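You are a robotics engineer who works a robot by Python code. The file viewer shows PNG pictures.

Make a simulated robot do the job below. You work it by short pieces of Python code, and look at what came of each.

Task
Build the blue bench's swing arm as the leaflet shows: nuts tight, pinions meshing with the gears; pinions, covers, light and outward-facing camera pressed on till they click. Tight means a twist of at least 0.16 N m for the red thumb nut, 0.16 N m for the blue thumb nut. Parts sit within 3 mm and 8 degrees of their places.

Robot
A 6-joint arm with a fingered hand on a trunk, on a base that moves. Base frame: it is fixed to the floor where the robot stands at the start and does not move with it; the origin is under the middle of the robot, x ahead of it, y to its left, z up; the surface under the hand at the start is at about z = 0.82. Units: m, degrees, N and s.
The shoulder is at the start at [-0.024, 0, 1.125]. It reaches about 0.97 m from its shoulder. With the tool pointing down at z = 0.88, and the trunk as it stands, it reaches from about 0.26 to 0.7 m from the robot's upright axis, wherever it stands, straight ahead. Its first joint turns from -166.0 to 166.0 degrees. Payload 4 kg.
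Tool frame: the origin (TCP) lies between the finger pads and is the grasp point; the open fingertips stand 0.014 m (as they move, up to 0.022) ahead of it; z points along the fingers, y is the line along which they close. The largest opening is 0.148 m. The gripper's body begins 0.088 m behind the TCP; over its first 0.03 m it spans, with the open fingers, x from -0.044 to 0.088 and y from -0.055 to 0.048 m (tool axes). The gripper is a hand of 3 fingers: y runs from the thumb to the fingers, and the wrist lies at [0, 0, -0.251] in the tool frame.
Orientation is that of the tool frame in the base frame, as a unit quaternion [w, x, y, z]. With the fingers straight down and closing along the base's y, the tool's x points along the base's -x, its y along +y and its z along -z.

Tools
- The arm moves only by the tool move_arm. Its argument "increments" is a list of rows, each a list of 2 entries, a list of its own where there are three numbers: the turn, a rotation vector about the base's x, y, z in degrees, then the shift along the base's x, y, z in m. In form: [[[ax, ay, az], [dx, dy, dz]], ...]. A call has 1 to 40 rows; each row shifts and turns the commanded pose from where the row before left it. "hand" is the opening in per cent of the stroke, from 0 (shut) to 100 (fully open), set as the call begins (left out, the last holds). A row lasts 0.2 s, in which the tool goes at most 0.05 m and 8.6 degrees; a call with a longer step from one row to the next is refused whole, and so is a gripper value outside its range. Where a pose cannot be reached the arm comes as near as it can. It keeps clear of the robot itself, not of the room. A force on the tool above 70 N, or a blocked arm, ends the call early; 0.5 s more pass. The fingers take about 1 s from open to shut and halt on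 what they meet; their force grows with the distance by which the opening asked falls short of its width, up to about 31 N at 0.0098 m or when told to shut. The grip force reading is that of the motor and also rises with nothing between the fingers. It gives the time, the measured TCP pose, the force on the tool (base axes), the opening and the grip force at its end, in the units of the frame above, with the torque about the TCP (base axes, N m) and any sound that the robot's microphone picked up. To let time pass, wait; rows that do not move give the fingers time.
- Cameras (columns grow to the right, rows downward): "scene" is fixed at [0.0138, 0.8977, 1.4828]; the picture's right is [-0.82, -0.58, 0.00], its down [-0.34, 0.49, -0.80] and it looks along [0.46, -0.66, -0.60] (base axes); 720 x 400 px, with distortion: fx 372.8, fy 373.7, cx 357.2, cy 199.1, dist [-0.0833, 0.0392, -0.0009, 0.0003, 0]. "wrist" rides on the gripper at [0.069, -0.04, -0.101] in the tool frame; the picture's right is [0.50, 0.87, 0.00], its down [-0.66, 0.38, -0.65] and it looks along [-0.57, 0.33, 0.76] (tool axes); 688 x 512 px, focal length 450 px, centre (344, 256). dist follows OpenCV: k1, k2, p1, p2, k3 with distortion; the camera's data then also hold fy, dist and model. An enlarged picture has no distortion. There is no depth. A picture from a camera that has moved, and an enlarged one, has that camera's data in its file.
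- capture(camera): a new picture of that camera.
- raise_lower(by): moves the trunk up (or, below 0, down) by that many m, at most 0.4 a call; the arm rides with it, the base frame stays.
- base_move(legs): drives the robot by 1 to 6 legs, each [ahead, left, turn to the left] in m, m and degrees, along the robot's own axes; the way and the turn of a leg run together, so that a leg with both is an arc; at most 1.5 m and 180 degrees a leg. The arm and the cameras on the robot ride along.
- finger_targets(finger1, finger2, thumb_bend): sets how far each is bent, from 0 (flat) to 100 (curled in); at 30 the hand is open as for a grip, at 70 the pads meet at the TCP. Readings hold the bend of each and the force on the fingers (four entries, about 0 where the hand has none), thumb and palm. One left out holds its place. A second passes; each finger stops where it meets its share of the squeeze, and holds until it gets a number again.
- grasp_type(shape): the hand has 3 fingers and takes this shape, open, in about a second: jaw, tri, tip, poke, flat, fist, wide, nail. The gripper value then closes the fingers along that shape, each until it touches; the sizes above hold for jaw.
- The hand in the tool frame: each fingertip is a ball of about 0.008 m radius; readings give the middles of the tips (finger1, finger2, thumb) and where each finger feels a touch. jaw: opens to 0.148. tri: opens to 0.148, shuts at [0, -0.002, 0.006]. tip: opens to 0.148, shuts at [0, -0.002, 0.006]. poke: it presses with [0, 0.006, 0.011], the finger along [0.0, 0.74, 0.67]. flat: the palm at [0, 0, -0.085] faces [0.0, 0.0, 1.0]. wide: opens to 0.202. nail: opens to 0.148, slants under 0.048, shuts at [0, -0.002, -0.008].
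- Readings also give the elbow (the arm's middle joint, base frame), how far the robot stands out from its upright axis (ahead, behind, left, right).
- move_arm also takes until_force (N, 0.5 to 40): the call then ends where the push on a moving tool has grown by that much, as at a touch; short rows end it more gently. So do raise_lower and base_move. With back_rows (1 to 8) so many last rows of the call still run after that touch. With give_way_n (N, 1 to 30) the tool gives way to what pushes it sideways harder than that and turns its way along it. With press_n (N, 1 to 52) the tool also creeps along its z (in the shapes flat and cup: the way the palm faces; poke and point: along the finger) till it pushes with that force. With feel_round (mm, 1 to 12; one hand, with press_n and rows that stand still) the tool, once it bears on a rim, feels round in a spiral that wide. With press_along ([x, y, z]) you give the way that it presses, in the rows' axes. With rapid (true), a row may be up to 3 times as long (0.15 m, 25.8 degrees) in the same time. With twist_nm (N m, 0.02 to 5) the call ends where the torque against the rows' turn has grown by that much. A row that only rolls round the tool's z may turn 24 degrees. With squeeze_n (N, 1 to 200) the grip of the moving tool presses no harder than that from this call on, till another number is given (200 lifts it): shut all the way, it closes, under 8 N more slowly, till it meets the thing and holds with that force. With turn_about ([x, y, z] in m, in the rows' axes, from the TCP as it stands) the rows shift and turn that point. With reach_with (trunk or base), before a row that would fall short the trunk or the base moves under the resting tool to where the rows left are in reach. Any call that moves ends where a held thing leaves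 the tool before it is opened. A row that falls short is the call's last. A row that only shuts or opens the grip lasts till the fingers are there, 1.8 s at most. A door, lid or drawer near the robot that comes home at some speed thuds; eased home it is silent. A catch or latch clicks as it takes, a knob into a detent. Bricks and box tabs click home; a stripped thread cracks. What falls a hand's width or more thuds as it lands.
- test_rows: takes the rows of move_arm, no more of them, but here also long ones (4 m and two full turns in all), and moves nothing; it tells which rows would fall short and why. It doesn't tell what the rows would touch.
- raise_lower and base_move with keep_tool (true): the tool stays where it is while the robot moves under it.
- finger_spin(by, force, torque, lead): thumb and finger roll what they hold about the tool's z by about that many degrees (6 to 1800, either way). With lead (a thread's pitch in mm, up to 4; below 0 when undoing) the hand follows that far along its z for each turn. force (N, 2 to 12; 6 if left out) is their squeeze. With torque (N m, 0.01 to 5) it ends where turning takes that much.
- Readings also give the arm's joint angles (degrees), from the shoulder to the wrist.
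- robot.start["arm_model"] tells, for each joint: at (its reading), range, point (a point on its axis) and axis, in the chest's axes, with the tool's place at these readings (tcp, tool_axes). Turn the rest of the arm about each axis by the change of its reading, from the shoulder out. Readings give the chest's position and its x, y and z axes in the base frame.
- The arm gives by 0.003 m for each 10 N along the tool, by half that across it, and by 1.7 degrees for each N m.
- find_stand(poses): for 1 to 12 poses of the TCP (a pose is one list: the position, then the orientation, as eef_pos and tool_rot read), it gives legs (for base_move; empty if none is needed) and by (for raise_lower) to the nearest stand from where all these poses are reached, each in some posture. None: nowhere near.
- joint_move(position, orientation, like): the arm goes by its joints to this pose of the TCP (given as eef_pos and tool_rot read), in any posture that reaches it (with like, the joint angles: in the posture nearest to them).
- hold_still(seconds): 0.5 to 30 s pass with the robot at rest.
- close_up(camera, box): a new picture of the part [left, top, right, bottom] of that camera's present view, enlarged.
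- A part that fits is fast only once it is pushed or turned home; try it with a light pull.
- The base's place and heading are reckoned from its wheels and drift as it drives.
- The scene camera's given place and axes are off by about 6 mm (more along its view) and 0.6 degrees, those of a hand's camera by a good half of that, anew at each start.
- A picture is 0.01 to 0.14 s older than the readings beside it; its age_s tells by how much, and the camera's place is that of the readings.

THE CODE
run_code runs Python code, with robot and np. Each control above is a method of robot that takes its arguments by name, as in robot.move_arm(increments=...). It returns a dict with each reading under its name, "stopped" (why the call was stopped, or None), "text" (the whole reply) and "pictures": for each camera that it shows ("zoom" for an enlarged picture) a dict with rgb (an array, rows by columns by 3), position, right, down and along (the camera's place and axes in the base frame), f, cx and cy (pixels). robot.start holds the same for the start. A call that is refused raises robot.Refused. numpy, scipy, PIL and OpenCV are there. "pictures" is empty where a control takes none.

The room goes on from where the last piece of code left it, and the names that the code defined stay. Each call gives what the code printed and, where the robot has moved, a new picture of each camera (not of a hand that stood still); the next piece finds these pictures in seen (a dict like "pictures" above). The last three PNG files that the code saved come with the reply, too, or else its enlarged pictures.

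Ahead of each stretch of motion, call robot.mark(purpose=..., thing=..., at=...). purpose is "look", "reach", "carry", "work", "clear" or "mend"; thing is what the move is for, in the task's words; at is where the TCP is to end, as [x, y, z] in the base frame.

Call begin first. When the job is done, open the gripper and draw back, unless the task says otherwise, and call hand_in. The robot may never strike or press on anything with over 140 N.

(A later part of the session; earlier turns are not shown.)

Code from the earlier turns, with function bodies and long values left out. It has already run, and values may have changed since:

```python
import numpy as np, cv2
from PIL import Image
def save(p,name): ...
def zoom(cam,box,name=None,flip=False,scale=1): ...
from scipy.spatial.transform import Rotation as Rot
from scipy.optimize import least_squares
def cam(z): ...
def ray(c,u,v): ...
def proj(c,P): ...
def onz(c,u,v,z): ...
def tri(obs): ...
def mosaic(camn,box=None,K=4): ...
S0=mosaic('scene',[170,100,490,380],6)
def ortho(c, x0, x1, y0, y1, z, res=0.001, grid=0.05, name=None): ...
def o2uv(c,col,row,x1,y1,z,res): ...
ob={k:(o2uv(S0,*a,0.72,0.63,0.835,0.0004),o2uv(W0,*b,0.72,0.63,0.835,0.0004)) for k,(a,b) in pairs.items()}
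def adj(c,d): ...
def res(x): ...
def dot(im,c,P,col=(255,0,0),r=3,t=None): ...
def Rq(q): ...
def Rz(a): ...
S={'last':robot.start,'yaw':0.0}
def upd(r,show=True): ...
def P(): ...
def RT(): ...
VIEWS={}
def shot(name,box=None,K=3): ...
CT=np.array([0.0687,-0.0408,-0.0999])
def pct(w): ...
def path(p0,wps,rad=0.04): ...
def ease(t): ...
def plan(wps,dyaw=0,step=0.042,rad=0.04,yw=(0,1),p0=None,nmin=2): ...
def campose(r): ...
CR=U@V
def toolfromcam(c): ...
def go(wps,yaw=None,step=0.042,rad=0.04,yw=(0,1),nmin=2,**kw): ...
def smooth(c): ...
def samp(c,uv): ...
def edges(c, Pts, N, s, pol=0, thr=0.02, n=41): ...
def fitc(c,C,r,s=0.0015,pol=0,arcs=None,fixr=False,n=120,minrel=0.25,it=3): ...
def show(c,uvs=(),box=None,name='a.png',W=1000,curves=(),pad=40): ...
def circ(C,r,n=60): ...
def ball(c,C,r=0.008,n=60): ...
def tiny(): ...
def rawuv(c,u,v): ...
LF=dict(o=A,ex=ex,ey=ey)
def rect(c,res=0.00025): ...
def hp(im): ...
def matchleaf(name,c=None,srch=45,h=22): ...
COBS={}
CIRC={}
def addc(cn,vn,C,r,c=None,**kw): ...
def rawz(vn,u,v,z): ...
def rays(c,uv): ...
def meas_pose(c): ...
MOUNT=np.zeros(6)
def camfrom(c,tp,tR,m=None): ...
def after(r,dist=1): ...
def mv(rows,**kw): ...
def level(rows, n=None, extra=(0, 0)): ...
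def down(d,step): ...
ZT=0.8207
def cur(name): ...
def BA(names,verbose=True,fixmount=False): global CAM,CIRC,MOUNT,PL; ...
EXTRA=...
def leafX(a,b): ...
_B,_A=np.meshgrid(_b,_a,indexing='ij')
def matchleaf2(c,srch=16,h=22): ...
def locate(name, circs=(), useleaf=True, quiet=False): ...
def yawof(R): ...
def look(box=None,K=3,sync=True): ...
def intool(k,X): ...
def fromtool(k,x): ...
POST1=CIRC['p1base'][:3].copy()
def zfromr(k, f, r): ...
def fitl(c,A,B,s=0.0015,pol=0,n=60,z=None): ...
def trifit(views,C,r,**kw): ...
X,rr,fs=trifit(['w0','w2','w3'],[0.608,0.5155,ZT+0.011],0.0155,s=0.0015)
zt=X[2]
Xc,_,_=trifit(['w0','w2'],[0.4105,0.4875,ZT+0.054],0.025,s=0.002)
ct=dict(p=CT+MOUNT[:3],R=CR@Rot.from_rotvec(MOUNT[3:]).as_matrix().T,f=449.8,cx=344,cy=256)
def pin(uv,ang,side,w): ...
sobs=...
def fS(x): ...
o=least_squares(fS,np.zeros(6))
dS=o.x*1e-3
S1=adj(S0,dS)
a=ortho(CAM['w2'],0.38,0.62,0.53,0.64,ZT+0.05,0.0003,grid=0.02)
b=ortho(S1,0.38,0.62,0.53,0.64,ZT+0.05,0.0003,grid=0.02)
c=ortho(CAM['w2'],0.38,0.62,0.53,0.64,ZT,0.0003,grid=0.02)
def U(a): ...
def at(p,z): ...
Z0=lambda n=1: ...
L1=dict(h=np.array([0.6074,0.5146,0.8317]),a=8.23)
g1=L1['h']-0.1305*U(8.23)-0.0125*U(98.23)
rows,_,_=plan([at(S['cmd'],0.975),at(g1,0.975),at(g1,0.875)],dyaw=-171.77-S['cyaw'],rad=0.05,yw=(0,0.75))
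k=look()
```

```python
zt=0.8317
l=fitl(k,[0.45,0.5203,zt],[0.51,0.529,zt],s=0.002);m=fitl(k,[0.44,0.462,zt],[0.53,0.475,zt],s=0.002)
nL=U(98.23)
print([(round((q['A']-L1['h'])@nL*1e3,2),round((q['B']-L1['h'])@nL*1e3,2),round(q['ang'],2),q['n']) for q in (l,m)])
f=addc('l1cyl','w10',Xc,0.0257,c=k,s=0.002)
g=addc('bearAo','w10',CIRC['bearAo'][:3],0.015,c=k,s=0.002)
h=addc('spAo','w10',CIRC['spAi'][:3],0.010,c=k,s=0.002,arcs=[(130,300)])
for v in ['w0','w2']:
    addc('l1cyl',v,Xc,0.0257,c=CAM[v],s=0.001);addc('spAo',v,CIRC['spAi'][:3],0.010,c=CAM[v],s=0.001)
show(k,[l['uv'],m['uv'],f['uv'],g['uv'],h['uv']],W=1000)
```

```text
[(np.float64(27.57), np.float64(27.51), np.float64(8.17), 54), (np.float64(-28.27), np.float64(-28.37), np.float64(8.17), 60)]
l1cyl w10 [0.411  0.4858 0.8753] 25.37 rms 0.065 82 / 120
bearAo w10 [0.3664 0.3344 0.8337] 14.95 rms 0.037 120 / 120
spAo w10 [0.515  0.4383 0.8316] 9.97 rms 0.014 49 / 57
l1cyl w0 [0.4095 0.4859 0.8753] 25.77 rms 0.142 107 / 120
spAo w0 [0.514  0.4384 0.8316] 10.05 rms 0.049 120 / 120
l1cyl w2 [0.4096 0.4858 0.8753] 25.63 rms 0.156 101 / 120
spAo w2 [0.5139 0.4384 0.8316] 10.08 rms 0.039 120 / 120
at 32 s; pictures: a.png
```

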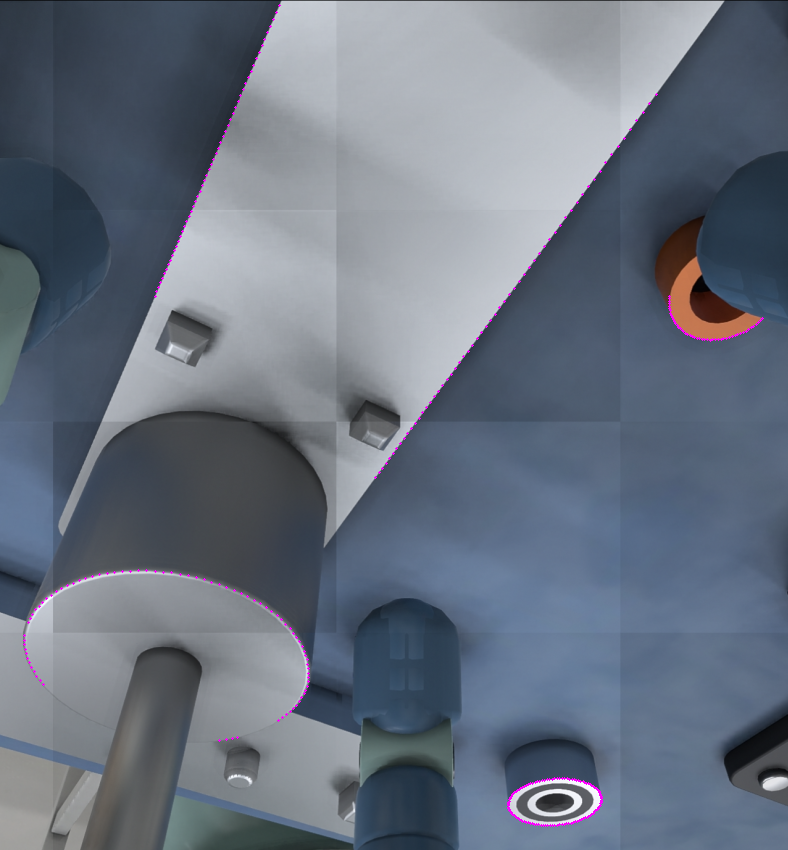

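```python
for kk in [x for x in COBS if x[0]=='l1cyl']: COBS.pop(kk)
for v in ['w8']: addc('p1tip',v,[POST1[0],POST1[1],0.9345],0.003,c=CAM[v],s=0.0005)
addc('p1tip','w0',[POST1[0],POST1[1],0.9345],0.003,c=CAM['w0'],s=0.0007)
EXTRA.append(lambda C,Pp,c:(C['p1tip'][:2]-C['p1base'][:2])/0.0001)
EXTRA.append(lambda C,Pp,c:(C['spAo'][:3]-C['spAi'][:3])/0.00007)
BA(['w0','w2','w3','w4','w5','w6','w7','w8','w9','w10'])
MAPC0=CAM['w0'];MAPPL=dict(PL);GX=leafX(_A,_B);POST1=CIRC['p1tip'][:3].copy()
X,rr,fs=trifit(['w0','w2','w3'],L1['h'],0.0157,s=0.001);L1['h']=X;zt=X[2]
k=CAM['w10']
for v in ['w2','w3','w10']:
    c=CAM[v];l=fitl(c,[0.46,0.5217,zt],[0.51,0.529,zt],s=0.002);m=fitl(c,[0.46,0.465,zt],[0.53,0.475,zt],s=0.002)
    print([(round((q['A']-L1['h'])@nL*1e3,2),round((q['B']-L1['h'])@nL*1e3,2),round(q['ang'],2),q['n']) for q in (l,m)])
    if v!='w3':
        f=fitc(c,L1['h']-0.2*U(8.23),0.026,s=0.001,arcs=[(-40,90)] if v=='w10' else [(190,330)],fixr=True);print(v,'cyl base s',((L1['h']-f['C'])@U(8.23)*1e3).round(2),((f['C']-L1['h'])@nL*1e3).round(2),f['n'],f['rms'])
g1=L1['h']-0.1305*U(8.23)-0.0125*U(98.23);print(g1,k['Tp'])
S['cmd']=k['Tp'].copy();S['Rm']=k['TR'];S['cyaw']=yawof(k['TR'])
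rows,_,_=plan([at(g1,0.865),at(g1,0.840)],dyaw=-171.77-S['cyaw'],step=0.005,rad=0.005)
r=mv(level(rows,4)+down(0.004,0.001),until_force=3)
```

```text
p1tip w8 [0.4668 0.2397 0.9345] 2.99 rms 0.018 120 / 120
p1tip w0 [0.4669 0.2396 0.9345] 3.0 rms 0.047 113 / 120
mount mm [-2.9   3.83  4.63] +- [0.24 0.25 0.3 ] deg [0.27 0.12 0.14] +- [0.04 0.03 0.12]
w0 [3.41 1.22 0.29] [-0.01  0.04  0.12]
w2 [-0.47 -0.06  0.13] [-0.01  0.02  0.04]
w3 [-0.34  0.2   0.06] [0.05 0.01 0.06]
w4 [ 0.47 -0.29  0.44] [ 0.   -0.01  0.03]
w5 [ 0.51 -0.53 -0.24] [ 0.   -0.03 -0.08]
w6 [-0.11 -0.12  0.06] [-0.16 -0.03  0.05]
w7 [ 0.07  0.67 -0.21] [-0.02  0.03 -0.06]
w8 [0.09 0.25 0.  ] [ 0.04  0.02 -0.01]
w9 [ 0.06 -0.14 -0.49] [ 0.06  0.01 -0.07]
w10 [-0.32  0.06  0.2 ] [-0.01  0.    0.02]
{'pose w6': 1.18}
bearAo [0.36486 0.33406 0.83326] r 15.01
bluei [0.38628 0.41242 0.83379] r 4.32
p1base [0.4667  0.23956 0.86958] r 5.98
p1cyl [0.46666 0.23955 0.86876] r 31.66
p1tip [0.46674 0.23954 0.93457] r 2.99
spAi [0.51436 0.4381  0.83148] r 6.24
spAo [0.51437 0.43809 0.83147] r 10.06
wA0i [0.44475 0.38931 0.82866] r 6.28
wA0o [0.44471 0.38928 0.82865] r 20.95
wA1i [0.49121 0.38734 0.82873] r 6.31
wA1o [0.49121 0.38733 0.8287 ] r 20.94
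wA2i [0.49145 0.38716 0.82865] r 6.32
wA2o [0.49145 0.38716 0.82865] r 20.93
X [0.60792 0.51388 0.83162] miss [0.08 0.01 0.09] r [15.66 15.65 15.66] n [112, 120, 81]
[(np.float64(28.62), np.float64(28.45), np.float64(8.04), 60), (np.float64(-27.62), np.float64(-27.83), np.float64(8.05), 60)]
w2 cyl base s 199.83 0.73 35 0.03732204437123297
[(np.float64(28.51), np.float64(28.38), np.float64(8.08), 60), (np.float64(-27.58), np.float64(-27.77), np.float64(8.07), 60)]
[(np.float64(28.46), np.float64(28.3), np.float64(8.04), 53), (np.float64(-27.45), np.float64(-27.71), np.float64(8.02), 60)]
w10 cyl base s 199.8 0.62 36 0.04393071741007617
[0.48054998 0.48283194 0.83161982] [0.47697925 0.48330757 0.87353434]
t 35.1 p [0.4825, 0.4822, 0.8367] yaw -171.74 tilt [-0.01  0.11] F [-0.8, 0.0, 0.0] M [-0.02, -0.03, 0.01] op 0.0918 g 0.0 ff [0.5, 0.1, 0.1, 0.0, 0.1, 0.0] q [-36.1, 36.3, 0.0, 109.8, -9.3, 28.1, 126.0]   ['touch: [[0.0619, 0.0326, -0.0082], -, -]', "joints allow a turn about the tool's z of: [40.0, -300.0]"]
  aim [0.4805 0.4828 0.836 ] -171.77 | meas [0.483  0.4815 0.8369] d mm [ 2.4 -1.3  0.9] yaw -171.68 tilt [0.01 0.15]
at 35 s; pictures: scene, wrist
```

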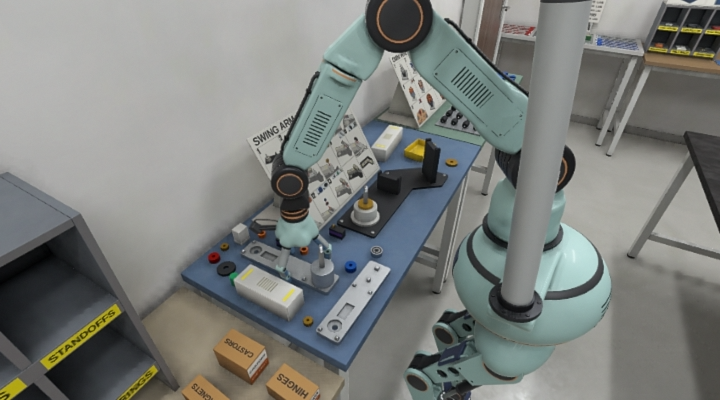

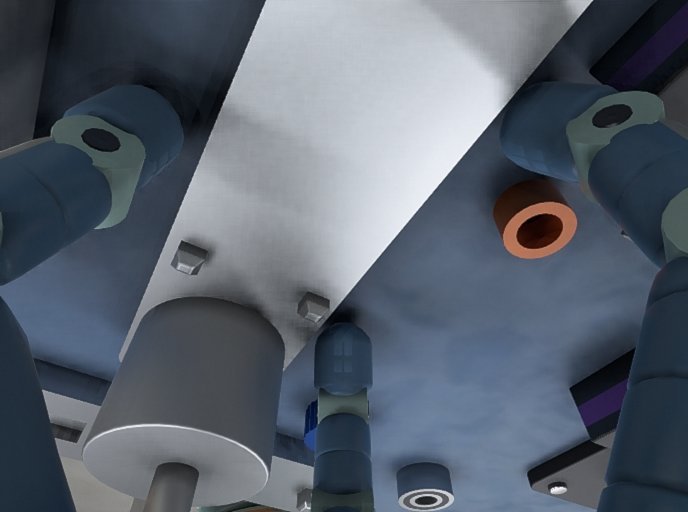

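```python
L1['a']=8.06;nL=U(98.06)
def meas_l1(k,h,a,quiet=False,sr=(0.075,0.155),s=0.003):
    u=U(a);n=U(a+90)
    l=fitl(k,h-sr[1]*u+0.028*n,h-(sr[0]+0.02)*u+0.028*n,s=s);m=fitl(k,h-sr[1]*u-0.028*n,h-sr[0]*u-0.028*n,s=s)
    a2=(l['ang']+m['ang'])/2;u=U(a2);n=U(a2+90);w=(l['Q'].mean(0)-m['Q'].mean(0))@n;mid=(l['Q'].mean(0)+m['Q'].mean(0))/2
    sc=0.0560/w;mid=k['p']+(mid-k['p'])*sc
    h2=mid+u*((h-mid)@u)
    ca=np.degrees(np.arctan2(*(k['p']-(h2-0.2*u))[1::-1]))
    f=fitc(k,h2-0.2*u,0.026,s=s,arcs=[(ca-65,ca+65)],fixr=True)
    h3=h2+u*((f['C']-(h2-0.2*u))@u)
    if not quiet: print('angles %.2f %.2f'%(l['ang'],m['ang']),'w %.2f'%(w*1e3),'hole',h3.round(5),'cyl lat %.2f'%((f['C']-h3)@n*1e3),f['n'],'hole in tool',(intool(k,h3)*1e3).round(2))
    return h3,a2,[l['uv'],m['uv'],f['uv']]
k=look()
h,a,uvs=meas_l1(k,L1['h'],8.06)
show(k,uvs,W=700)
```

```text
locate w11 leaf 0 shift [0. 0. 0.] [0. 0. 0.] rms 0.00 TCP [0.48297 0.48152 0.8369 ] tilt [0.01 0.15] yaw -171.68
angles 8.06 8.03 w 55.88 hole [0.6096  0.51254 0.83141] cyl lat -0.04 35 hole in tool [129.78 -12.36   5.6 ]
at 35 s; pictures: t.png, a.png
```

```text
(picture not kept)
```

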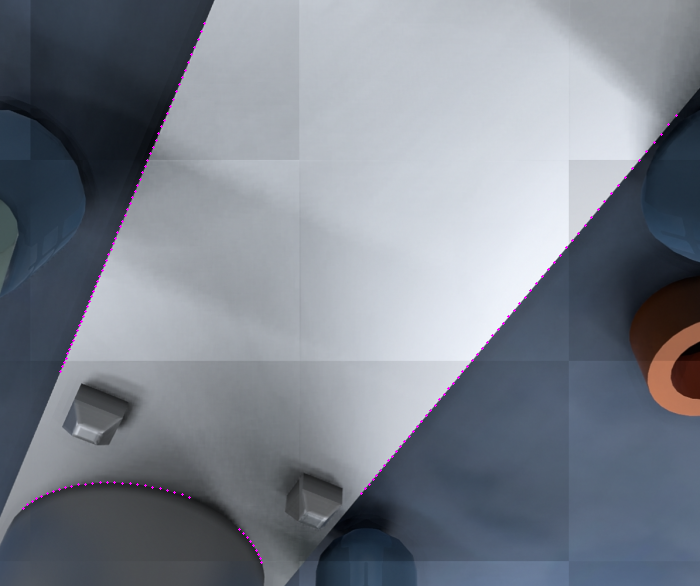

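```python
for nm,r0 in [('spAo',0.01006),('bearAo',0.015)]:
    f=fitc(k,CIRC[nm][:3],r0,s=0.003);print(nm,((f['C']-CIRC[nm][:3])*1e3).round(2),f['r'],((zfromr(k,f,r0)-CIRC[nm][:3])*1e3).round(2))
c=VIEWS['w11'];print(c['tp'],toolfromcam(c)[0]);tiny()
```

```text
spAo [ 1.49 -1.33  0.  ] 0.009977702066161836 [ 1.27 -2.08 -0.83]
bearAo [ 1.61 -1.38  0.  ] 0.014966674227863373 [ 1.22 -1.81 -0.22]
[0.4825 0.4822 0.8367] [0.48344171 0.48083572 0.83710466]
at 35 s; pictures: t.png
```

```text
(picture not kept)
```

```python
r=mv([[[0,0,0],[0,0,-0.001]]]+Z0(1))
r=mv(Z0(4),hand=0,squeeze_n=26)
print(r['fingertips'])
k=look()
h,a,uvs=meas_l1(k,fromtool(k,[0.1298,-0.011,0.0046]),8.06)
```

```text
t 35.6 p [0.4831, 0.482, 0.8356] yaw -171.74 tilt [-0.01  0.11] F [0.5, -0.1, 0.5] M [-0.01, -0.03, 0.03] op 0.0918 g 0.0 ff [0.2, 0.1, 0.0, 0.1, 0.0, 0.1] q [-36.0, 36.5, 0.0, 109.8, -9.4, 27.9, 126.1]   ["joints allow a turn about the tool's z of: [40.0, -300.0]"]
  aim [0.483  0.4815 0.8359] -171.68 | meas [0.4828 0.4821 0.8355] d mm [-0.1  0.6 -0.4] yaw -171.73 tilt [-0.01  0.13]
t 37.5 p [0.4835, 0.4817, 0.8359] yaw -171.74 tilt [-0.01  0.11] F [0.9, -1.5, 1.5] M [-0.02, -0.04, -0.03] op 0.074 g 0.1 ff [3.3, 0.0, 0.1, 0.0, 0.8, 0.0] q [-36.0, 36.4, 0.0, 109.8, -9.5, 27.8, 126.2]   ['mean force: [0.48, -0.51, 0.36]', 'touch: [[0.035, 0.0142, 0.0105], -, [-0.001, -0.0424, 0.0062]]', "joints allow a turn about the tool's z of: [40.0, -300.0]"]
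  aim [0.4829 0.4817 0.8358] -171.69 | meas [0.4832 0.4819 0.8358] d mm [0.3 0.2 0. ] yaw -171.76 tilt [0.02 0.13]
[[0.0333, 0.0214, 0.0072], [-0.0394, 0.0229, 0.0062], [-0.0001, -0.0488, 0.0058]]
locate w12 leaf 0 shift [0. 0. 0.] [0. 0. 0.] rms 0.00 TCP [0.48321 0.48188 0.83581] tilt [0.02 0.13] yaw -171.76
angles 8.25 8.28 w 56.15 hole [0.60928 0.51444 0.83159] cyl lat -0.02 35 hole in tool [129.43 -14.15   4.34]
at 37 s; pictures: scene, wrist, t.png
```

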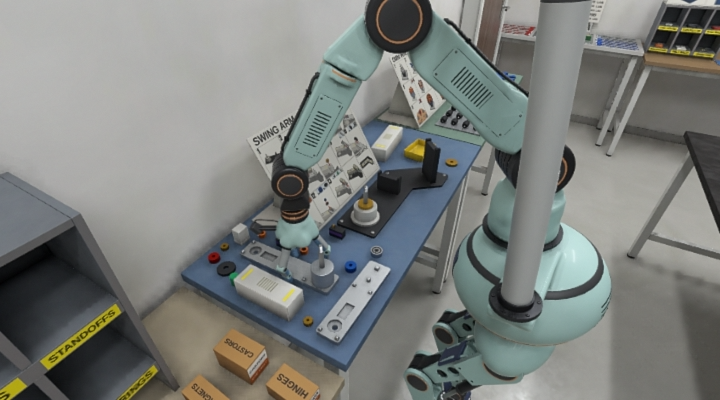

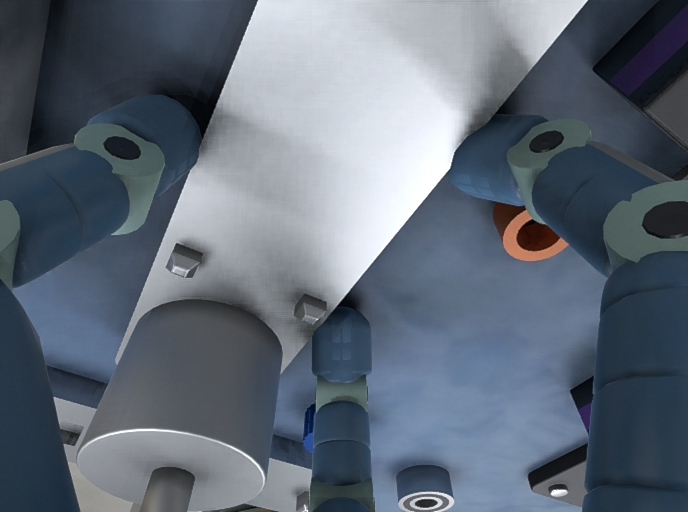

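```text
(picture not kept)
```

```python
r=mv(Z0(4))
print(r['fingertips'],r['bend'])
```

```text
t 38.8 p [0.4815, 0.4826, 0.838] yaw -171.62 tilt [ 0.01 -0.11] F [0.8, -1.9, 4.7] M [-0.24, -0.02, 0.06] op 0.0583 g 26.2 ff [17.4, 15.1, 0.0, 0.1, 28.1, 0.0] q [-36.2, 36.4, 0.0, 109.7, -9.8, 28.3, 126.4]   ['mean force: [0.92, -1.56, 1.64]', 'touch: [[0.006, 0.013, 0.0076], [-0.0108, 0.0133, 0.0068], [-0.0003, -0.0425, 0.0062]]', "joints allow a turn about the tool's z of: [40.0, -300.0]"]
  aim [0.4832 0.4819 0.8358] -171.76 | meas [0.4818 0.4818 0.837 ] d mm [-1.4 -0.1  1.2] yaw -171.58 tilt [ 0.05 -0.09]
[[0.0062, 0.018, -0.0011], [-0.0118, 0.0173, -0.0001], [0.0007, -0.047, 0.0052]] [69.0, 66.0, 49.0]
at 39 s; pictures: scene, wrist
```

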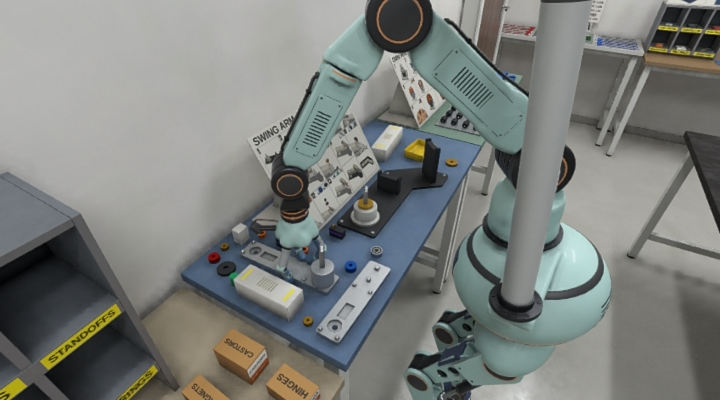

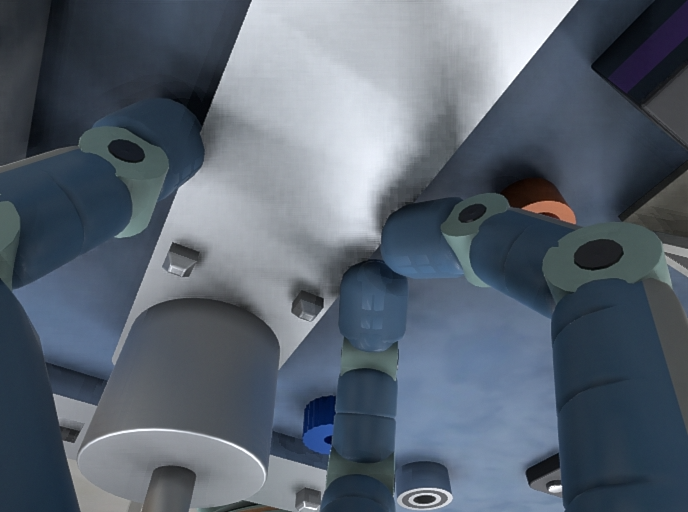

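```python
hub=L1['h']-0.2*U(8.06)+np.array([0,0.001,0])
robot.mark(purpose='mend',thing='first link, new grip on its hub',at=list(at(hub,0.865)))
rows,_,_=plan([at(S['cmd'],0.90)],step=0.025)
r=mv(Z0(2)+rows,hand=pct(0.086))
rows,_,_=plan([at(S['cmd'],0.97),at(hub,0.97),at(hub,0.955)],dyaw=-52-S['cyaw'],rad=0.03,yw=(0.15,1))
r=mv(rows,hand=pct(0.068))
k=look()
```

```text
t 41.6 p [0.4815, 0.4848, 0.9014] yaw -171.85 tilt [-0.12  0.11] F [0.2, 1.0, -0.2] M [0.04, -0.02, 0.0] op 0.0856 g 0.1 ff [0.1, 0.0, 0.0, 0.0, 0.0, 0.1] q [-36.8, 28.5, 0.0, 110.0, -7.6, 35.6, 124.9]   ["joints allow a turn about the tool's z of: [40.0, -290.0]"]
  aim [0.4828 0.4818 0.9   ] -171.71 | meas [0.4815 0.4845 0.9016] d mm [-1.3  2.6  1.6] yaw -171.86 tilt [-0.1   0.15]
t 47.1 p [0.4114, 0.4858, 0.9519] yaw -52.05 tilt [-0.1   0.05] F [0.1, -1.0, -0.4] M [0.0, -0.03, 0.01] op 0.0674 g 0.0 ff [0.0, 0.0, 0.0, 0.1, 0.0, 0.0] q [-43.4, 17.6, 0.0, 119.4, -8.2, 38.0, 12.1]   ["joints allow a turn about the tool's z of: [160.0, -180.0]"]
  aim [0.4099 0.4868 0.955 ] -52.0 | meas [0.4122 0.4861 0.952 ] d mm [ 2.3 -0.7 -3. ] yaw -52.12 tilt [-0.27 -0.05]
locate w13 leaf 82 shift [-1.4  -0.59  0.25] [-0.02  0.07 -0.11] rms 0.24 TCP [0.41075 0.48556 0.95221] tilt [-0.34 -0.07] yaw -52.22
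at 47 s; pictures: scene, wrist, t.png
```

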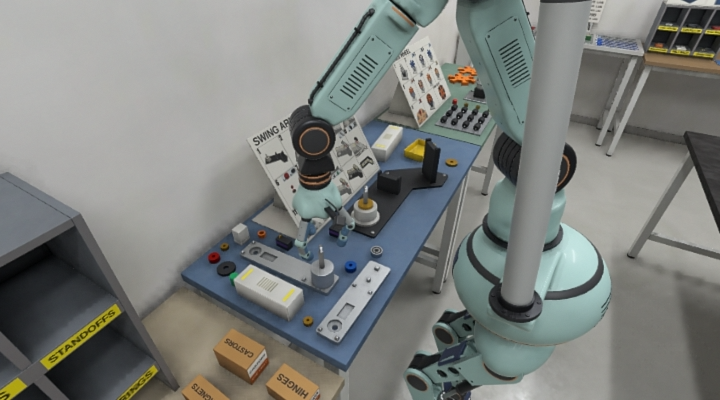

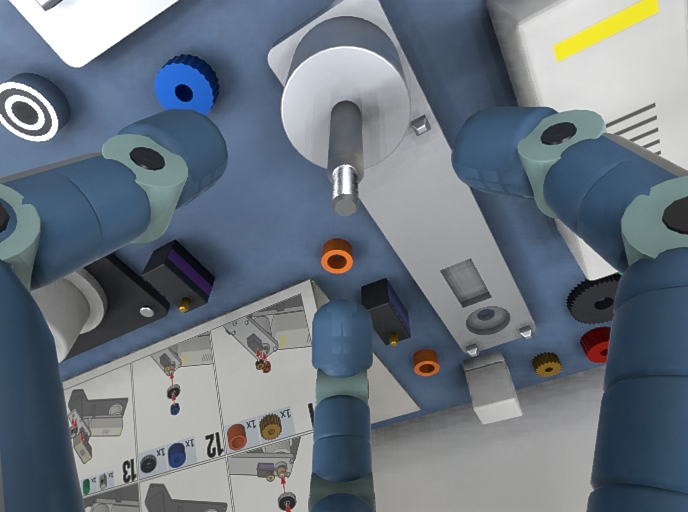

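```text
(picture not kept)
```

```python
def seg(A,B,n=25,pol=0):
    A=np.array(A,float)*1e-3;B=np.array(B,float)*1e-3;t=np.linspace(0,1,n);T=(B-A)/np.linalg.norm(B-A)
    return (A+np.outer(t,B-A),np.tile(T,(n,1)))
def arc(C,r,a0=0,a1=360,n=40):
    th=np.radians(np.linspace(a0,a1,n,endpoint=(a1-a0)<360));N=np.stack([np.cos(th),np.sin(th),0*th],1)
    return ((np.array(C,float)+N*r)*1e-3,np.stack([-N[:,1],N[:,0],0*th],1))
def rectm(x0,x1,y0,y1,z,m=1.5,n=15):
    return [seg([x0+m,y0,z],[x1-m,y0,z],n),seg([x0+m,y1,z],[x1-m,y1,z],n),seg([x0,y0+m,z],[x0,y1-m,z],n),seg([x1,y0+m,z],[x1,y1-m,z],n)]
def fitm(cams,model,p,R,dof='xyzabc',s=(0.002,0.001,0.0005,0.0003),prior=None,quiet=False):
    if isinstance(cams,dict): cams=[cams]
    Pm=np.vstack([m[0] for m in model]);Tm=np.vstack([m[1] for m in model]);gid=np.concatenate([[i]*len(m[0]) for i,m in enumerate(model)])
    p=np.array(p,float);R=np.array(R,float);idx=['xyzabc'.index(ch) for ch in dof]
    for si in s:
        obs=[]
        for c in cams:
            X=p+Pm@R.T;T=Tm@R.T;V=X-c['p'];D=np.linalg.norm(V,axis=1);N=np.cross(V,T);N/=np.linalg.norm(N,axis=1)[:,None]
            off,stg=edges(c,X,N,si);ok=(stg>0.004)&(np.abs(off)<si*0.9)&(V@c['R'][2]>0.02)
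            Q=X+N*off[:,None];Nn=np.cross(Q-c['p'],T);Nn/=np.linalg.norm(Nn,axis=1)[:,None]
            obs.append((c,ok,Q,Nn))
        def f(x):
            y=np.zeros(6);y[idx]=x*1e-3;R2=Rot.from_rotvec(y[3:]).as_matrix()@R;X=p+y[:3]+Pm@R2.T
            return np.concatenate([(((X-Q)*Nn).sum(1)[ok])*1e3 for c,ok,Q,Nn in obs]+[x*1e-3])
        o=least_squares(f,np.zeros(len(idx)),loss='soft_l1',f_scale=si*200);o=least_squares(f,o.x,loss='cauchy',f_scale=max(0.05,si*120))
        y=np.zeros(6);y[idx]=o.x*1e-3;p=p+y[:3];R=Rot.from_rotvec(y[3:]).as_matrix()@R
    e=f(o.x)[:-len(idx)];g=np.concatenate([gid[ok] for c,ok,Q,Nn in obs]);good=np.abs(e)<0.15
    J=o.jac;sd=np.sqrt(np.diag(np.linalg.pinv(J.T@J)))*0.15
    yaw=np.degrees(np.arctan2(R[1,0],R[0,0]))
    if not quiet: print('fit p',p.round(5),'yaw %.2f'%yaw,'zaxis deg',np.degrees(R[:2,2]).round(2),'inl',int(good.sum()),'/',len(Pm)*len(cams),'rms %.3f'%np.sqrt(np.mean(e[good]**2)),'sd',sd.round(2))
    c,ok,Q,Nn=obs[0]
    return dict(p=p,R=R,yaw=yaw,uv=proj(c,Q[ok][good[:ok.sum()]]),curves=[proj(c,p+m[0]@R.T) for m in model],res={i:(int((good&(g==i)).sum()),round(float(np.median(e[g==i])),2) if (g==i).any() else None) for i in range(len(model))})
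# slot and post 2 in the link's own frame, from the earlier views
h=L1['h'];u=-U(8.06);n=np.cross([0,0,1.],u)
for v in ['w2','w0']:
    c=CAM[v];out=[]
    for A,B in [((21,-8),(21,8)),((62,-8),(62,8)),((25,10.5),(58,10.5)),((25,-10.5),(58,-10.5)),((-28,-10),(-28,10))]:
        l=fitl(c,h+(A[0]*u+A[1]*n)*1e-3,h+(B[0]*u+B[1]*n)*1e-3,s=0.0015,n=25);q=l['Q'].mean(0)-h;out.append((round(q@u*1e3,2),round(q@n*1e3,2)))
    print(v,out)
f=fitc(CAM['w2'],at(h+0.2*u,0.939),0.003,s=0.002);d=f['C']-CAM['w2']['p'];t=((h+0.2*u-CAM['w2']['p'])[:2]@d[:2])/(d[:2]@d[:2]);print('tip',CAM['w2']['p']+t*d,h+0.2*u,f['r'])
```

```text
w2 [(np.float64(21.98), np.float64(-0.0)), (np.float64(63.0), np.float64(0.0)), (np.float64(41.5), np.float64(10.52)), (np.float64(41.5), np.float64(-10.49)), (np.float64(-30.17), np.float64(0.0))]
w0 [(np.float64(22.01), np.float64(0.0)), (np.float64(63.0), np.float64(0.0)), (np.float64(41.5), np.float64(10.63)), (np.float64(41.5), np.float64(-10.46)), (np.float64(-30.02), np.float64(-0.0))]
tip [0.4100499  0.48583158 0.9407003 ] [0.40989232 0.48584191 0.83161982] 0.0030359052584009883
at 47 s; pictures: none, as the robot has not moved
```

```python
ML1=[seg([-20,28,0],[170,28,0],60),seg([-20,-28,0],[170,-28,0],60),arc([0,0,0],15.66,n=60),seg([-30.1,-12,0],[-30.1,12,0],10)]+rectm(22,63,-10.5,10.5,0)+[arc([200,0,109.1],3.0,n=30)]
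o=fitm(k,ML1,L1['h']+[0,0.001,0],Rz(188.2),dof='xyzc');print(o['res'])
hub=o['p']+o['R']@[0.2,0,0];print(hub,intool(k,hub))
L1o=o
rows,_,_=plan([at(hub,0.935),at(hub,0.865)],step=0.02,rad=0.01)
r=mv(rows)
k=look()
o=fitm(k,ML1,L1o['p'],L1o['R'],dof='xyzc');hub=o['p']+o['R']@[0.2,0,0];print(hub,intool(k,hub))
```

```text
fit p [0.60663 0.51647 0.83186] yaw -171.55 zaxis deg [0. 0.] inl 248 / 280 rms 0.046 sd [0.16 0.03 0.15 0.31]
{0: (52, 0.02), 1: (55, -0.02), 2: (60, 0.02), 3: (10, -0.1), 4: (15, -0.03), 5: (15, 0.03), 6: (15, 0.02), 7: (15, 0.02), 8: (11, -0.04)}
[0.40879721 0.48708248 0.83185909] [2.08335461e-03 3.18698879e-05 1.20359532e-01]
t 48.8 p [0.4071, 0.4878, 0.8666] yaw -52.21 tilt [-0.15 -0.05] F [-0.1, 0.2, -0.5] M [0.0, 0.02, -0.03] op 0.0674 g 0.0 ff [0.0, 0.1, 0.0, 0.0, 0.0, 0.0] q [-42.9, 28.5, 0.0, 120.9, -11.6, 25.7, 15.7]   ["joints allow a turn about the tool's z of: [150.0, -190.0]"]
  aim [0.4088 0.4871 0.865 ] -52.22 | meas [0.407  0.4886 0.867 ] d mm [-1.8  1.5  2. ] yaw -52.22 tilt [-0.19 -0.06]
locate w14 leaf 18 shift [-0.08 -0.56 -0.67] [0.04 0.03 0.01] rms 0.30 TCP [0.40688 0.48802 0.86635] tilt [-0.22 -0.02] yaw -52.22
fit p [0.60686 0.51645 0.83176] yaw -171.58 zaxis deg [0. 0.] inl 239 / 280 rms 0.037 sd [0.19 0.03 0.09 0.34]
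[0.40901278 0.48715932 0.83176089] [-0.00205643  0.00126982  0.03457606]
at 49 s; pictures: scene, wrist, t.png
```

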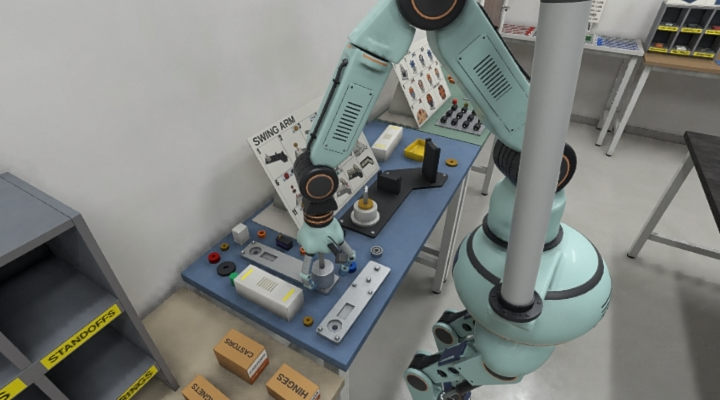

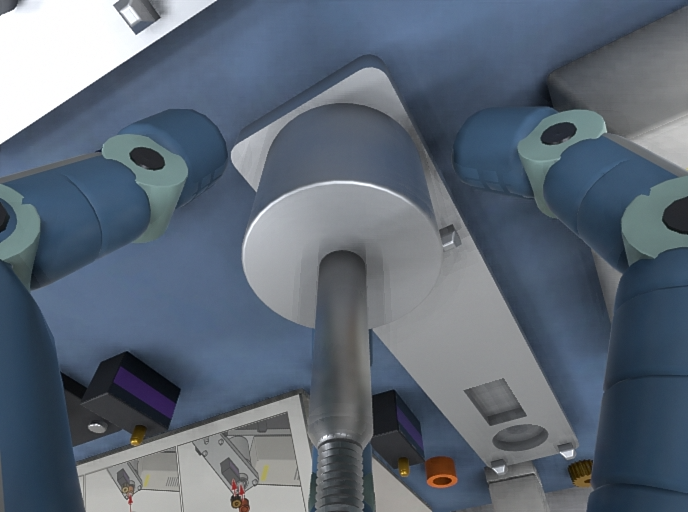

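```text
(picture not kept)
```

```python
r=mv([[[0,0,0],[0.0015,-0.0006,-0.001]]]+Z0(8),hand=0,squeeze_n=200)
print(r['fingertips'],r['bend'])
k=look()
o=fitm(k,ML1,o['p'],o['R'],dof='xyzabc');hub=o['p']+o['R']@[0.2,0,0];print(hub,intool(k,hub))
```

```text
t 50.7 p [0.4077, 0.4859, 0.8657] yaw -52.21 tilt [-0.15 -0.05] F [-1.2, -0.9, 0.4] M [-0.02, -0.04, 0.0] op 0.0482 g 30.9 ff [26.1, 26.9, 0.0, 0.1, 27.8, 0.1] q [-42.6, 28.7, 0.0, 120.9, -11.8, 25.4, 15.5]   ['mean force: [-0.28, -0.23, 0.3]', 'touch: [[0.0223, 0.0143, 0.0057], [-0.0235, 0.0138, 0.0052], [-0.001, -0.0236, 0.0042]]', "joints allow a turn about the tool's z of: [150.0, -190.0]"]
  aim [0.4084 0.4874 0.8653] -52.22 | meas [0.4084 0.4869 0.8651] d mm [ 0.  -0.5 -0.3] yaw -52.16 tilt [-0.28 -0.06]
[[0.0252, 0.0147, 0.0047], [-0.0265, 0.016, 0.0054], [-0.0003, -0.0288, 0.0047]] [58.0, 58.0, 58.0]
locate w15 leaf 17 shift [ 0.09 -0.22 -0.64] [ 0.04  0.02 -0.01] rms 0.28 TCP [0.40848 0.48668 0.86441] tilt [-0.3  -0.02] yaw -52.17
fit p [0.6068  0.51644 0.83157] yaw -171.56 zaxis deg [0.09 0.  ] inl 237 / 280 rms 0.033 sd [0.24 0.03 0.12 2.95 1.1  0.35]
[0.40896663 0.48708871 0.83186351] [-7.55285414e-05  7.76177158e-04  3.25466839e-02]
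at 51 s; pictures: scene, wrist, t.png
```

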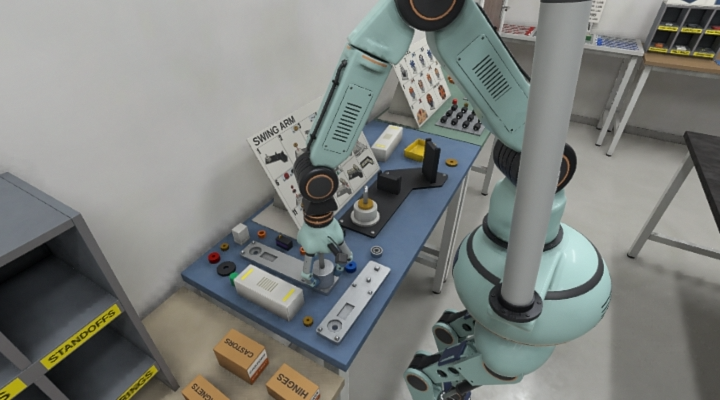

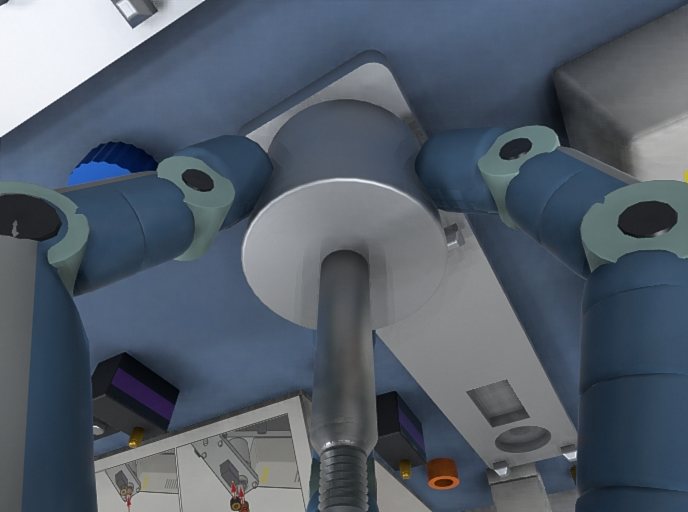

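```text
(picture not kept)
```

```python
robot.mark(purpose='carry',thing='first link onto the base post and its rest',at=[0.4916,0.041,0.923])
Lt=dict(p=intool(k,o['p']),R=k['TR'].T@o['R'])
rows,_,_=plan([S['cmd']+[0,0,0.025]],step=0.007)
r=mv(rows+Z0(2))
print(r['fingertips'],r['bend'])
k=look()
zoom('scene',[200,195,380,320],'b.png',False,1.5);
```

```text
t 52.2 p [0.4116, 0.487, 0.8879] yaw -52.21 tilt [-0.41 -0.31] F [-0.8, -0.2, -4.4] M [-0.07, 0.32, 0.01] op 0.0481 g 31.3 ff [26.0, 28.9, 0.1, 0.0, 28.8, 0.0] q [-42.9, 25.7, 0.0, 120.4, -10.5, 29.2, 14.3]   ['mean force: [0.31, 0.15, -4.63]', 'touch: [[0.0208, 0.0149, 0.0049], [-0.0233, 0.0141, 0.0049], [-0.0001, -0.0231, 0.0041]]', "joints allow a turn about the tool's z of: [150.0, -180.0]"]
  aim [0.4085 0.4867 0.8894] -52.17 | meas [0.4108 0.4877 0.8876] d mm [ 2.3  1.  -1.8] yaw -52.18 tilt [-0.44 -0.34]
[[0.0255, 0.0154, 0.0056], [-0.028, 0.0154, 0.0051], [0.0001, -0.0278, 0.0035]] [58.0, 57.0, 58.0]
locate w16 leaf 26 shift [-0.32 -0.82  0.31] [-0.01 -0.01 -0.03] rms 0.22 TCP [0.41046 0.48685 0.8879 ] tilt [-0.43 -0.34] yaw -52.21
at 52 s; pictures: scene, wrist, t.png, b.png
```

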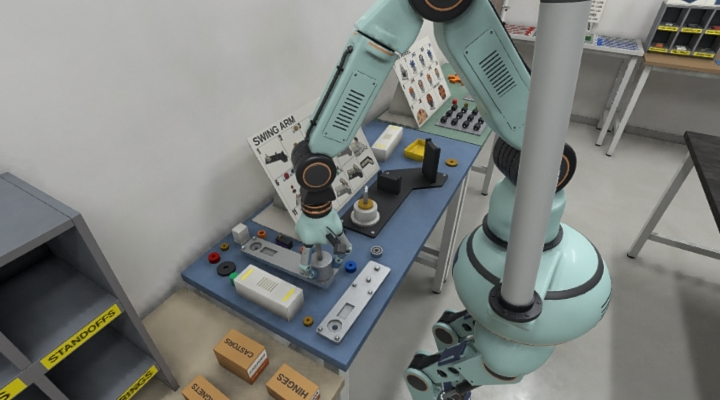

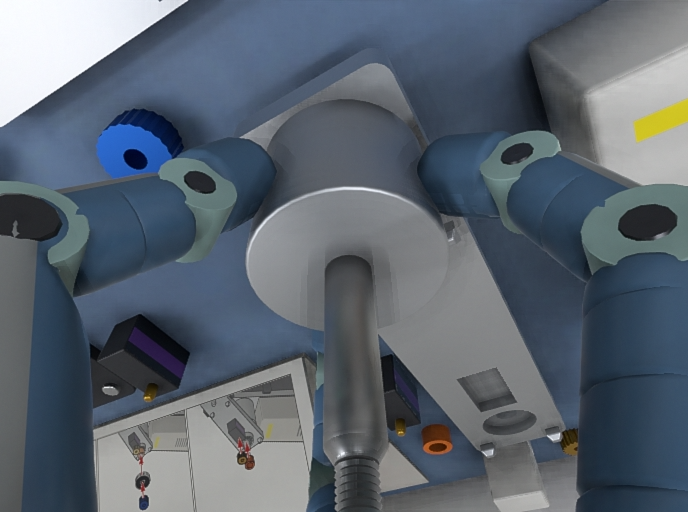

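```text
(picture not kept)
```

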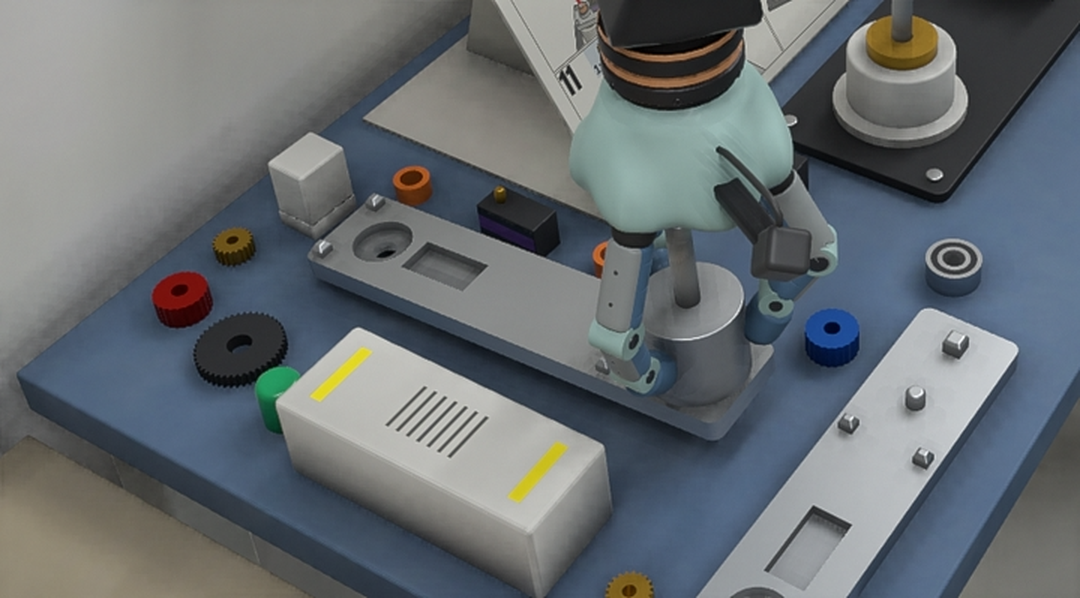

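```python
def fitbest(k,model,inits,**kw):
    best=None
    for p,R in inits:
        try: o=fitm(k,model,p,R,quiet=True,**kw)
        except Exception as e: continue
        if best is None or len(o['uv'])>len(best['uv']): best=o
    return fitm(k,model,best['p'],best['R'],s=(0.0005,0.0003),dof=kw.get('dof','xyzabc'))
p0=fromtool(k,Lt['p']);R0l=k['TR']@Lt['R'];piv=fromtool(k,[0,0,0.005])
inits=[]
for a in (1.5,2.5,3.5,4.5):
    for yw in (-1,0,1):
        Rr=Rz(yw)@Rot.from_rotvec(np.radians(a)*U(98.4)).as_matrix();inits.append((piv+Rr@(p0-piv),Rr@R0l))
o=fitbest(k,ML1,inits,s=(0.003,0.0015,0.0007,0.0004));print(o['res'])
print('hole',o['p'],'hub',o['p']+o['R']@[0.2,0,0])
show(k,[],curves=o['curves'],W=800)
```

```text
fit p [0.60838 0.51171 0.84338] yaw -172.87 zaxis deg [3.34 0.78] inl 236 / 280 rms 0.034 sd [0.23 0.03 0.13 2.79 0.99 0.41]
{0: (47, -0.0), 1: (59, 0.0), 2: (60, -0.0), 3: (10, -0.07), 4: (15, -0.07), 5: (15, 0.03), 6: (15, 0.04), 7: (15, -0.01), 8: (0, None)}
hole [0.60838395 0.51171276 0.84337671] hub [0.41028234 0.48693828 0.8552922 ]
at 52 s; pictures: a.png
```

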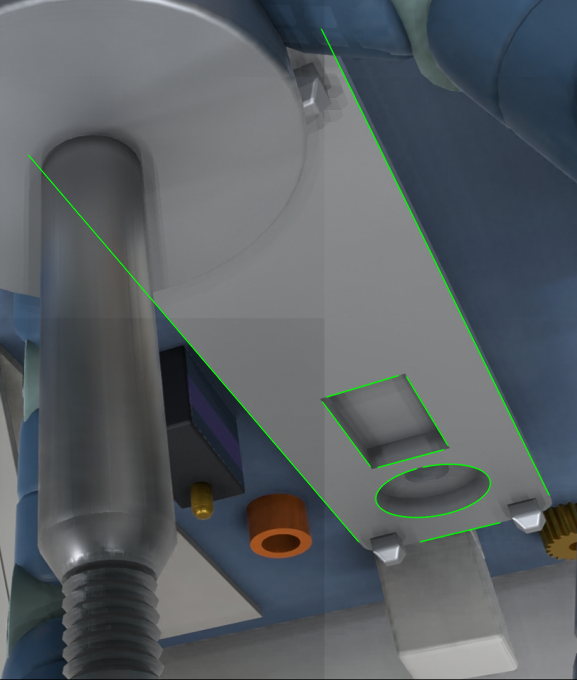

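```python
def planR(wps,Rt,step=0.042,rad=0.04,yw=(0,1),tw=(0,0.3),nmin=2,dyaw=None,p0=None,Rc=None):
    p0=S['cmd'] if p0 is None else p0;Rc=S['Rm'] if Rc is None else Rc
    D=Rt@Rc.T;a=np.degrees(np.arctan2(D[1,0]-D[0,1],D[0,0]+D[1,1]))
    if dyaw is not None: a+=360*np.round((dyaw-a)/360)
    tv=Rot.from_matrix(Rz(-a)@D).as_rotvec()
    c=path(p0,wps,rad);s=np.r_[0,np.cumsum(np.linalg.norm(np.diff(c,axis=0),axis=1))]
    for n in range(nmin,41):
        t=np.linspace(0,1,n+1);e=ease(t)
        pp=np.stack([np.interp(e*s[-1],s,c[:,j]) for j in range(3)],1)
        yy=a*ease(np.clip((t-yw[0])/(yw[1]-yw[0]),0,1));tt=ease(np.clip((t-tw[0])/(tw[1]-tw[0]),0,1))
        Rs=[Rz(y)@Rot.from_rotvec(tv*q).as_matrix() for y,q in zip(yy,tt)]
        rv=np.array([np.degrees(Rot.from_matrix(B@A.T).as_rotvec()) for A,B in zip(Rs[:-1],Rs[1:])])
        if np.linalg.norm(np.diff(pp,axis=0),axis=1).max()<=step and np.linalg.norm(rv,axis=1).max()<=8.4: break
    else: raise Exception('too long')
    return [[[float(x) for x in v],[float(x) for x in d]] for v,d in zip(rv,np.diff(pp,axis=0))],pp,Rs
def leafdist(X):
    X=np.atleast_2d(X);n=MAPPL['n'];d=(X-MAPPL['o'])@n;a=(X-LF['o'])@LF['ex'];over=np.maximum(0,np.maximum(-0.008-a,a-0.425))
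    return np.where(over>0,np.hypot(over,np.maximum(d,0)),d)
def tool_for(held,p,R):
    Rt=R@held['R'].T;return np.array(p)-Rt@held['p'],Rt
def heldof(k,o): return dict(p=intool(k,o['p']),R=k['TR'].T@o['R'])
H=heldof(k,o);A1=-82.86
pt,Rt=tool_for(H,at(POST1,0.956),Rz(A1));print(pt,np.degrees(Rt[:2,2]),yawof(Rt))
rows,pp,Rs=planR([at(S['cmd'],1.0),[0.43,0.30,1.003],at(pt,1.003),pt],Rt,step=0.036,rad=0.07,yw=(0.17,0.68),tw=(0,0.2))
cor=np.array([[-0.03,0.028,-0.011],[-0.03,-0.028,-0.011],[0.228,0.028,-0.011],[0.228,-0.028,-0.011],[0.1,0.028,-0.011],[0.1,-0.028,-0.011]])
for p_,R_ in list(zip(pp,Rs))[::2]:
    Rw=R_@S['Rm'];Xc_=p_+(H['p']+cor@H['R'].T)@Rw.T
    print(p_.round(3),'tip',Xc_[:2].mean(0).round(3),'zmin %.3f'%Xc_[:,2].min(),'leaf %.3f'%leafdist(Xc_).min())
print(len(rows),robot.test_rows(increments=rows)['text'])
```

```text
[0.49212555 0.0393698  0.98855998] [-0.43986569  2.91685692] 37.74683389242157
[0.41  0.487 0.888] tip [0.637 0.515 0.831] zmin 0.830 leaf 0.055
[0.41  0.487 0.895] tip [0.638 0.516 0.842] zmin 0.841 leaf 0.056
[0.41  0.487 0.916] tip [0.64  0.516 0.869] zmin 0.869 leaf 0.055
[0.411 0.485 0.95 ] tip [0.64  0.519 0.907] zmin 0.907 leaf 0.058
[0.413 0.461 0.99 ] tip [0.634 0.531 0.946] zmin 0.946 leaf 0.070
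[0.418 0.413 1.001] tip [0.612 0.54  0.958] zmin 0.958 leaf 0.075
[0.423 0.363 1.002] tip [0.574 0.539 0.958] zmin 0.958 leaf 0.080
[0.43  0.313 1.003] tip [0.525 0.525 0.959] zmin 0.959 leaf 0.095
[0.439 0.264 1.003] tip [0.471 0.493 0.959] zmin 0.959 leaf 0.109
[0.45  0.215 1.003] tip [0.434 0.446 0.959] zmin 0.959 leaf 0.124
[0.462 0.166 1.003] tip [0.433 0.396 0.959] zmin 0.959 leaf 0.125
[0.474 0.117 1.003] tip [0.445 0.347 0.959] zmin 0.959 leaf 0.120
[0.483 0.076 1.002] tip [0.454 0.306 0.959] zmin 0.959 leaf 0.116
[0.49  0.05  0.998] tip [0.461 0.28  0.955] zmin 0.955 leaf 0.111
[0.492 0.039 0.99 ] tip [0.463 0.269 0.947] zmin 0.947 leaf 0.106
29 every row is in reach
fingertips at the last pose, as now bent (base frame): [[0.461, 0.036, 0.985], [0.504, 0.069, 0.987], [0.509, 0.017, 0.985]]
at 52 s; pictures: scene, wrist
```

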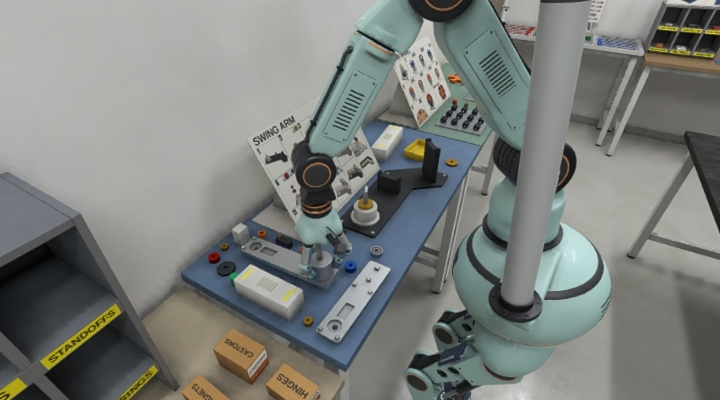

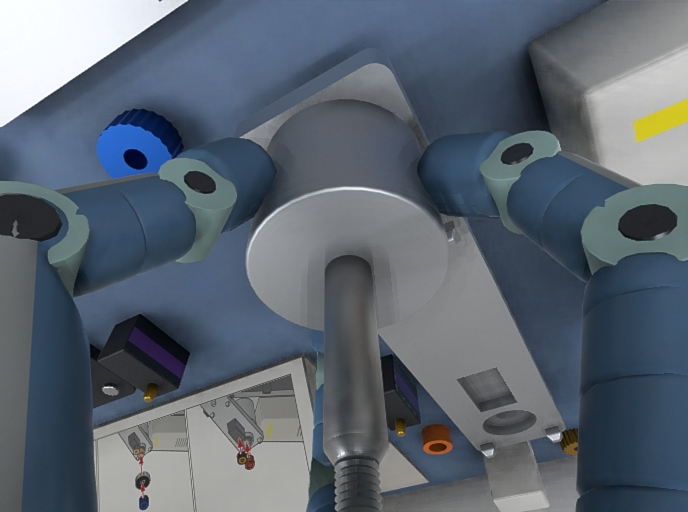

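```python
def mvR(rows,pp,Rs,**kw):
    return mv(rows,**kw)
rows,pp,Rs=planR([at(S['cmd']+[-0.008,0,0],0.91),at(S['cmd']+[-0.008,0,0],1.0),[0.425,0.30,1.003],at(pt,1.003),pt+[0,0,0.003]],Rt,step=0.036,rad=0.07,yw=(0.19,0.68),tw=(0,0.2))
r=mv(rows+Z0(2))
k=look()
p0=fromtool(k,H['p']);R0l=k['TR']@H['R'];piv=fromtool(k,[0,0,0.005])
inits=[]
for a in (-1,0,1):
    for yw in (-1,0,1):
        Rr=Rz(yw)@Rot.from_rotvec(np.radians(a)*U(A1+90)).as_matrix();inits.append((piv+Rr@(p0-piv),Rr@R0l))
o=fitbest(k,ML1,inits,s=(0.003,0.0015,0.0007,0.0004));print(o['res'])
print('hole-post',((o['p']-POST1)*1e3).round(2),'hub',o['p']+o['R']@[0.2,0,0])
zoom('scene',[320,120,460,235],'b.png',False,1.5);
```

```text
t 58.7 p [0.4929, 0.0386, 0.9943] yaw 37.92 tilt [-0.86  3.22] F [0.0, -0.4, -4.7] M [-0.33, -0.02, 0.0] op 0.0476 g 31.2 ff [25.9, 29.1, 0.1, 0.1, 26.6, 0.0] q [25.3, 12.9, 0.0, 115.7, 8.0, 47.0, -158.4]   ['mean force: [0.02, -0.16, -4.42]', 'touch: [[0.0208, 0.0146, 0.0054], [-0.0238, 0.0152, 0.0047], [-0.0001, -0.023, 0.0046]]', "joints allow a turn about the tool's z of: [330.0, -10.0]"]
  aim [0.4921 0.0394 0.9916] 37.79 | meas [0.4921 0.0394 0.9948] d mm [0.  0.  3.2] yaw 37.93 tilt [-0.9  3.2]
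locate w17 leaf 86 shift [ 0.    0.38 -0.14] [ 0.03 -0.02 -0.03] rms 0.23 TCP [0.49213 0.03977 0.99462] tilt [-0.88  3.23] yaw 37.90
fit p [0.4649  0.23928 0.95689] yaw -82.39 zaxis deg [0.3  1.46] inl 231 / 280 rms 0.032 sd [0.03 0.25 0.12 1.   2.7  0.36]
{0: (44, -0.0), 1: (57, 0.0), 2: (60, 0.01), 3: (10, -0.03), 4: (15, -0.06), 5: (15, 0.05), 6: (15, 0.03), 7: (15, -0.01), 8: (0, None)}
hole-post [-1.84 -0.26 22.32] hub [0.49137271 0.04110008 0.96179021]
at 59 s; pictures: scene, wrist, t.png, b.png
```

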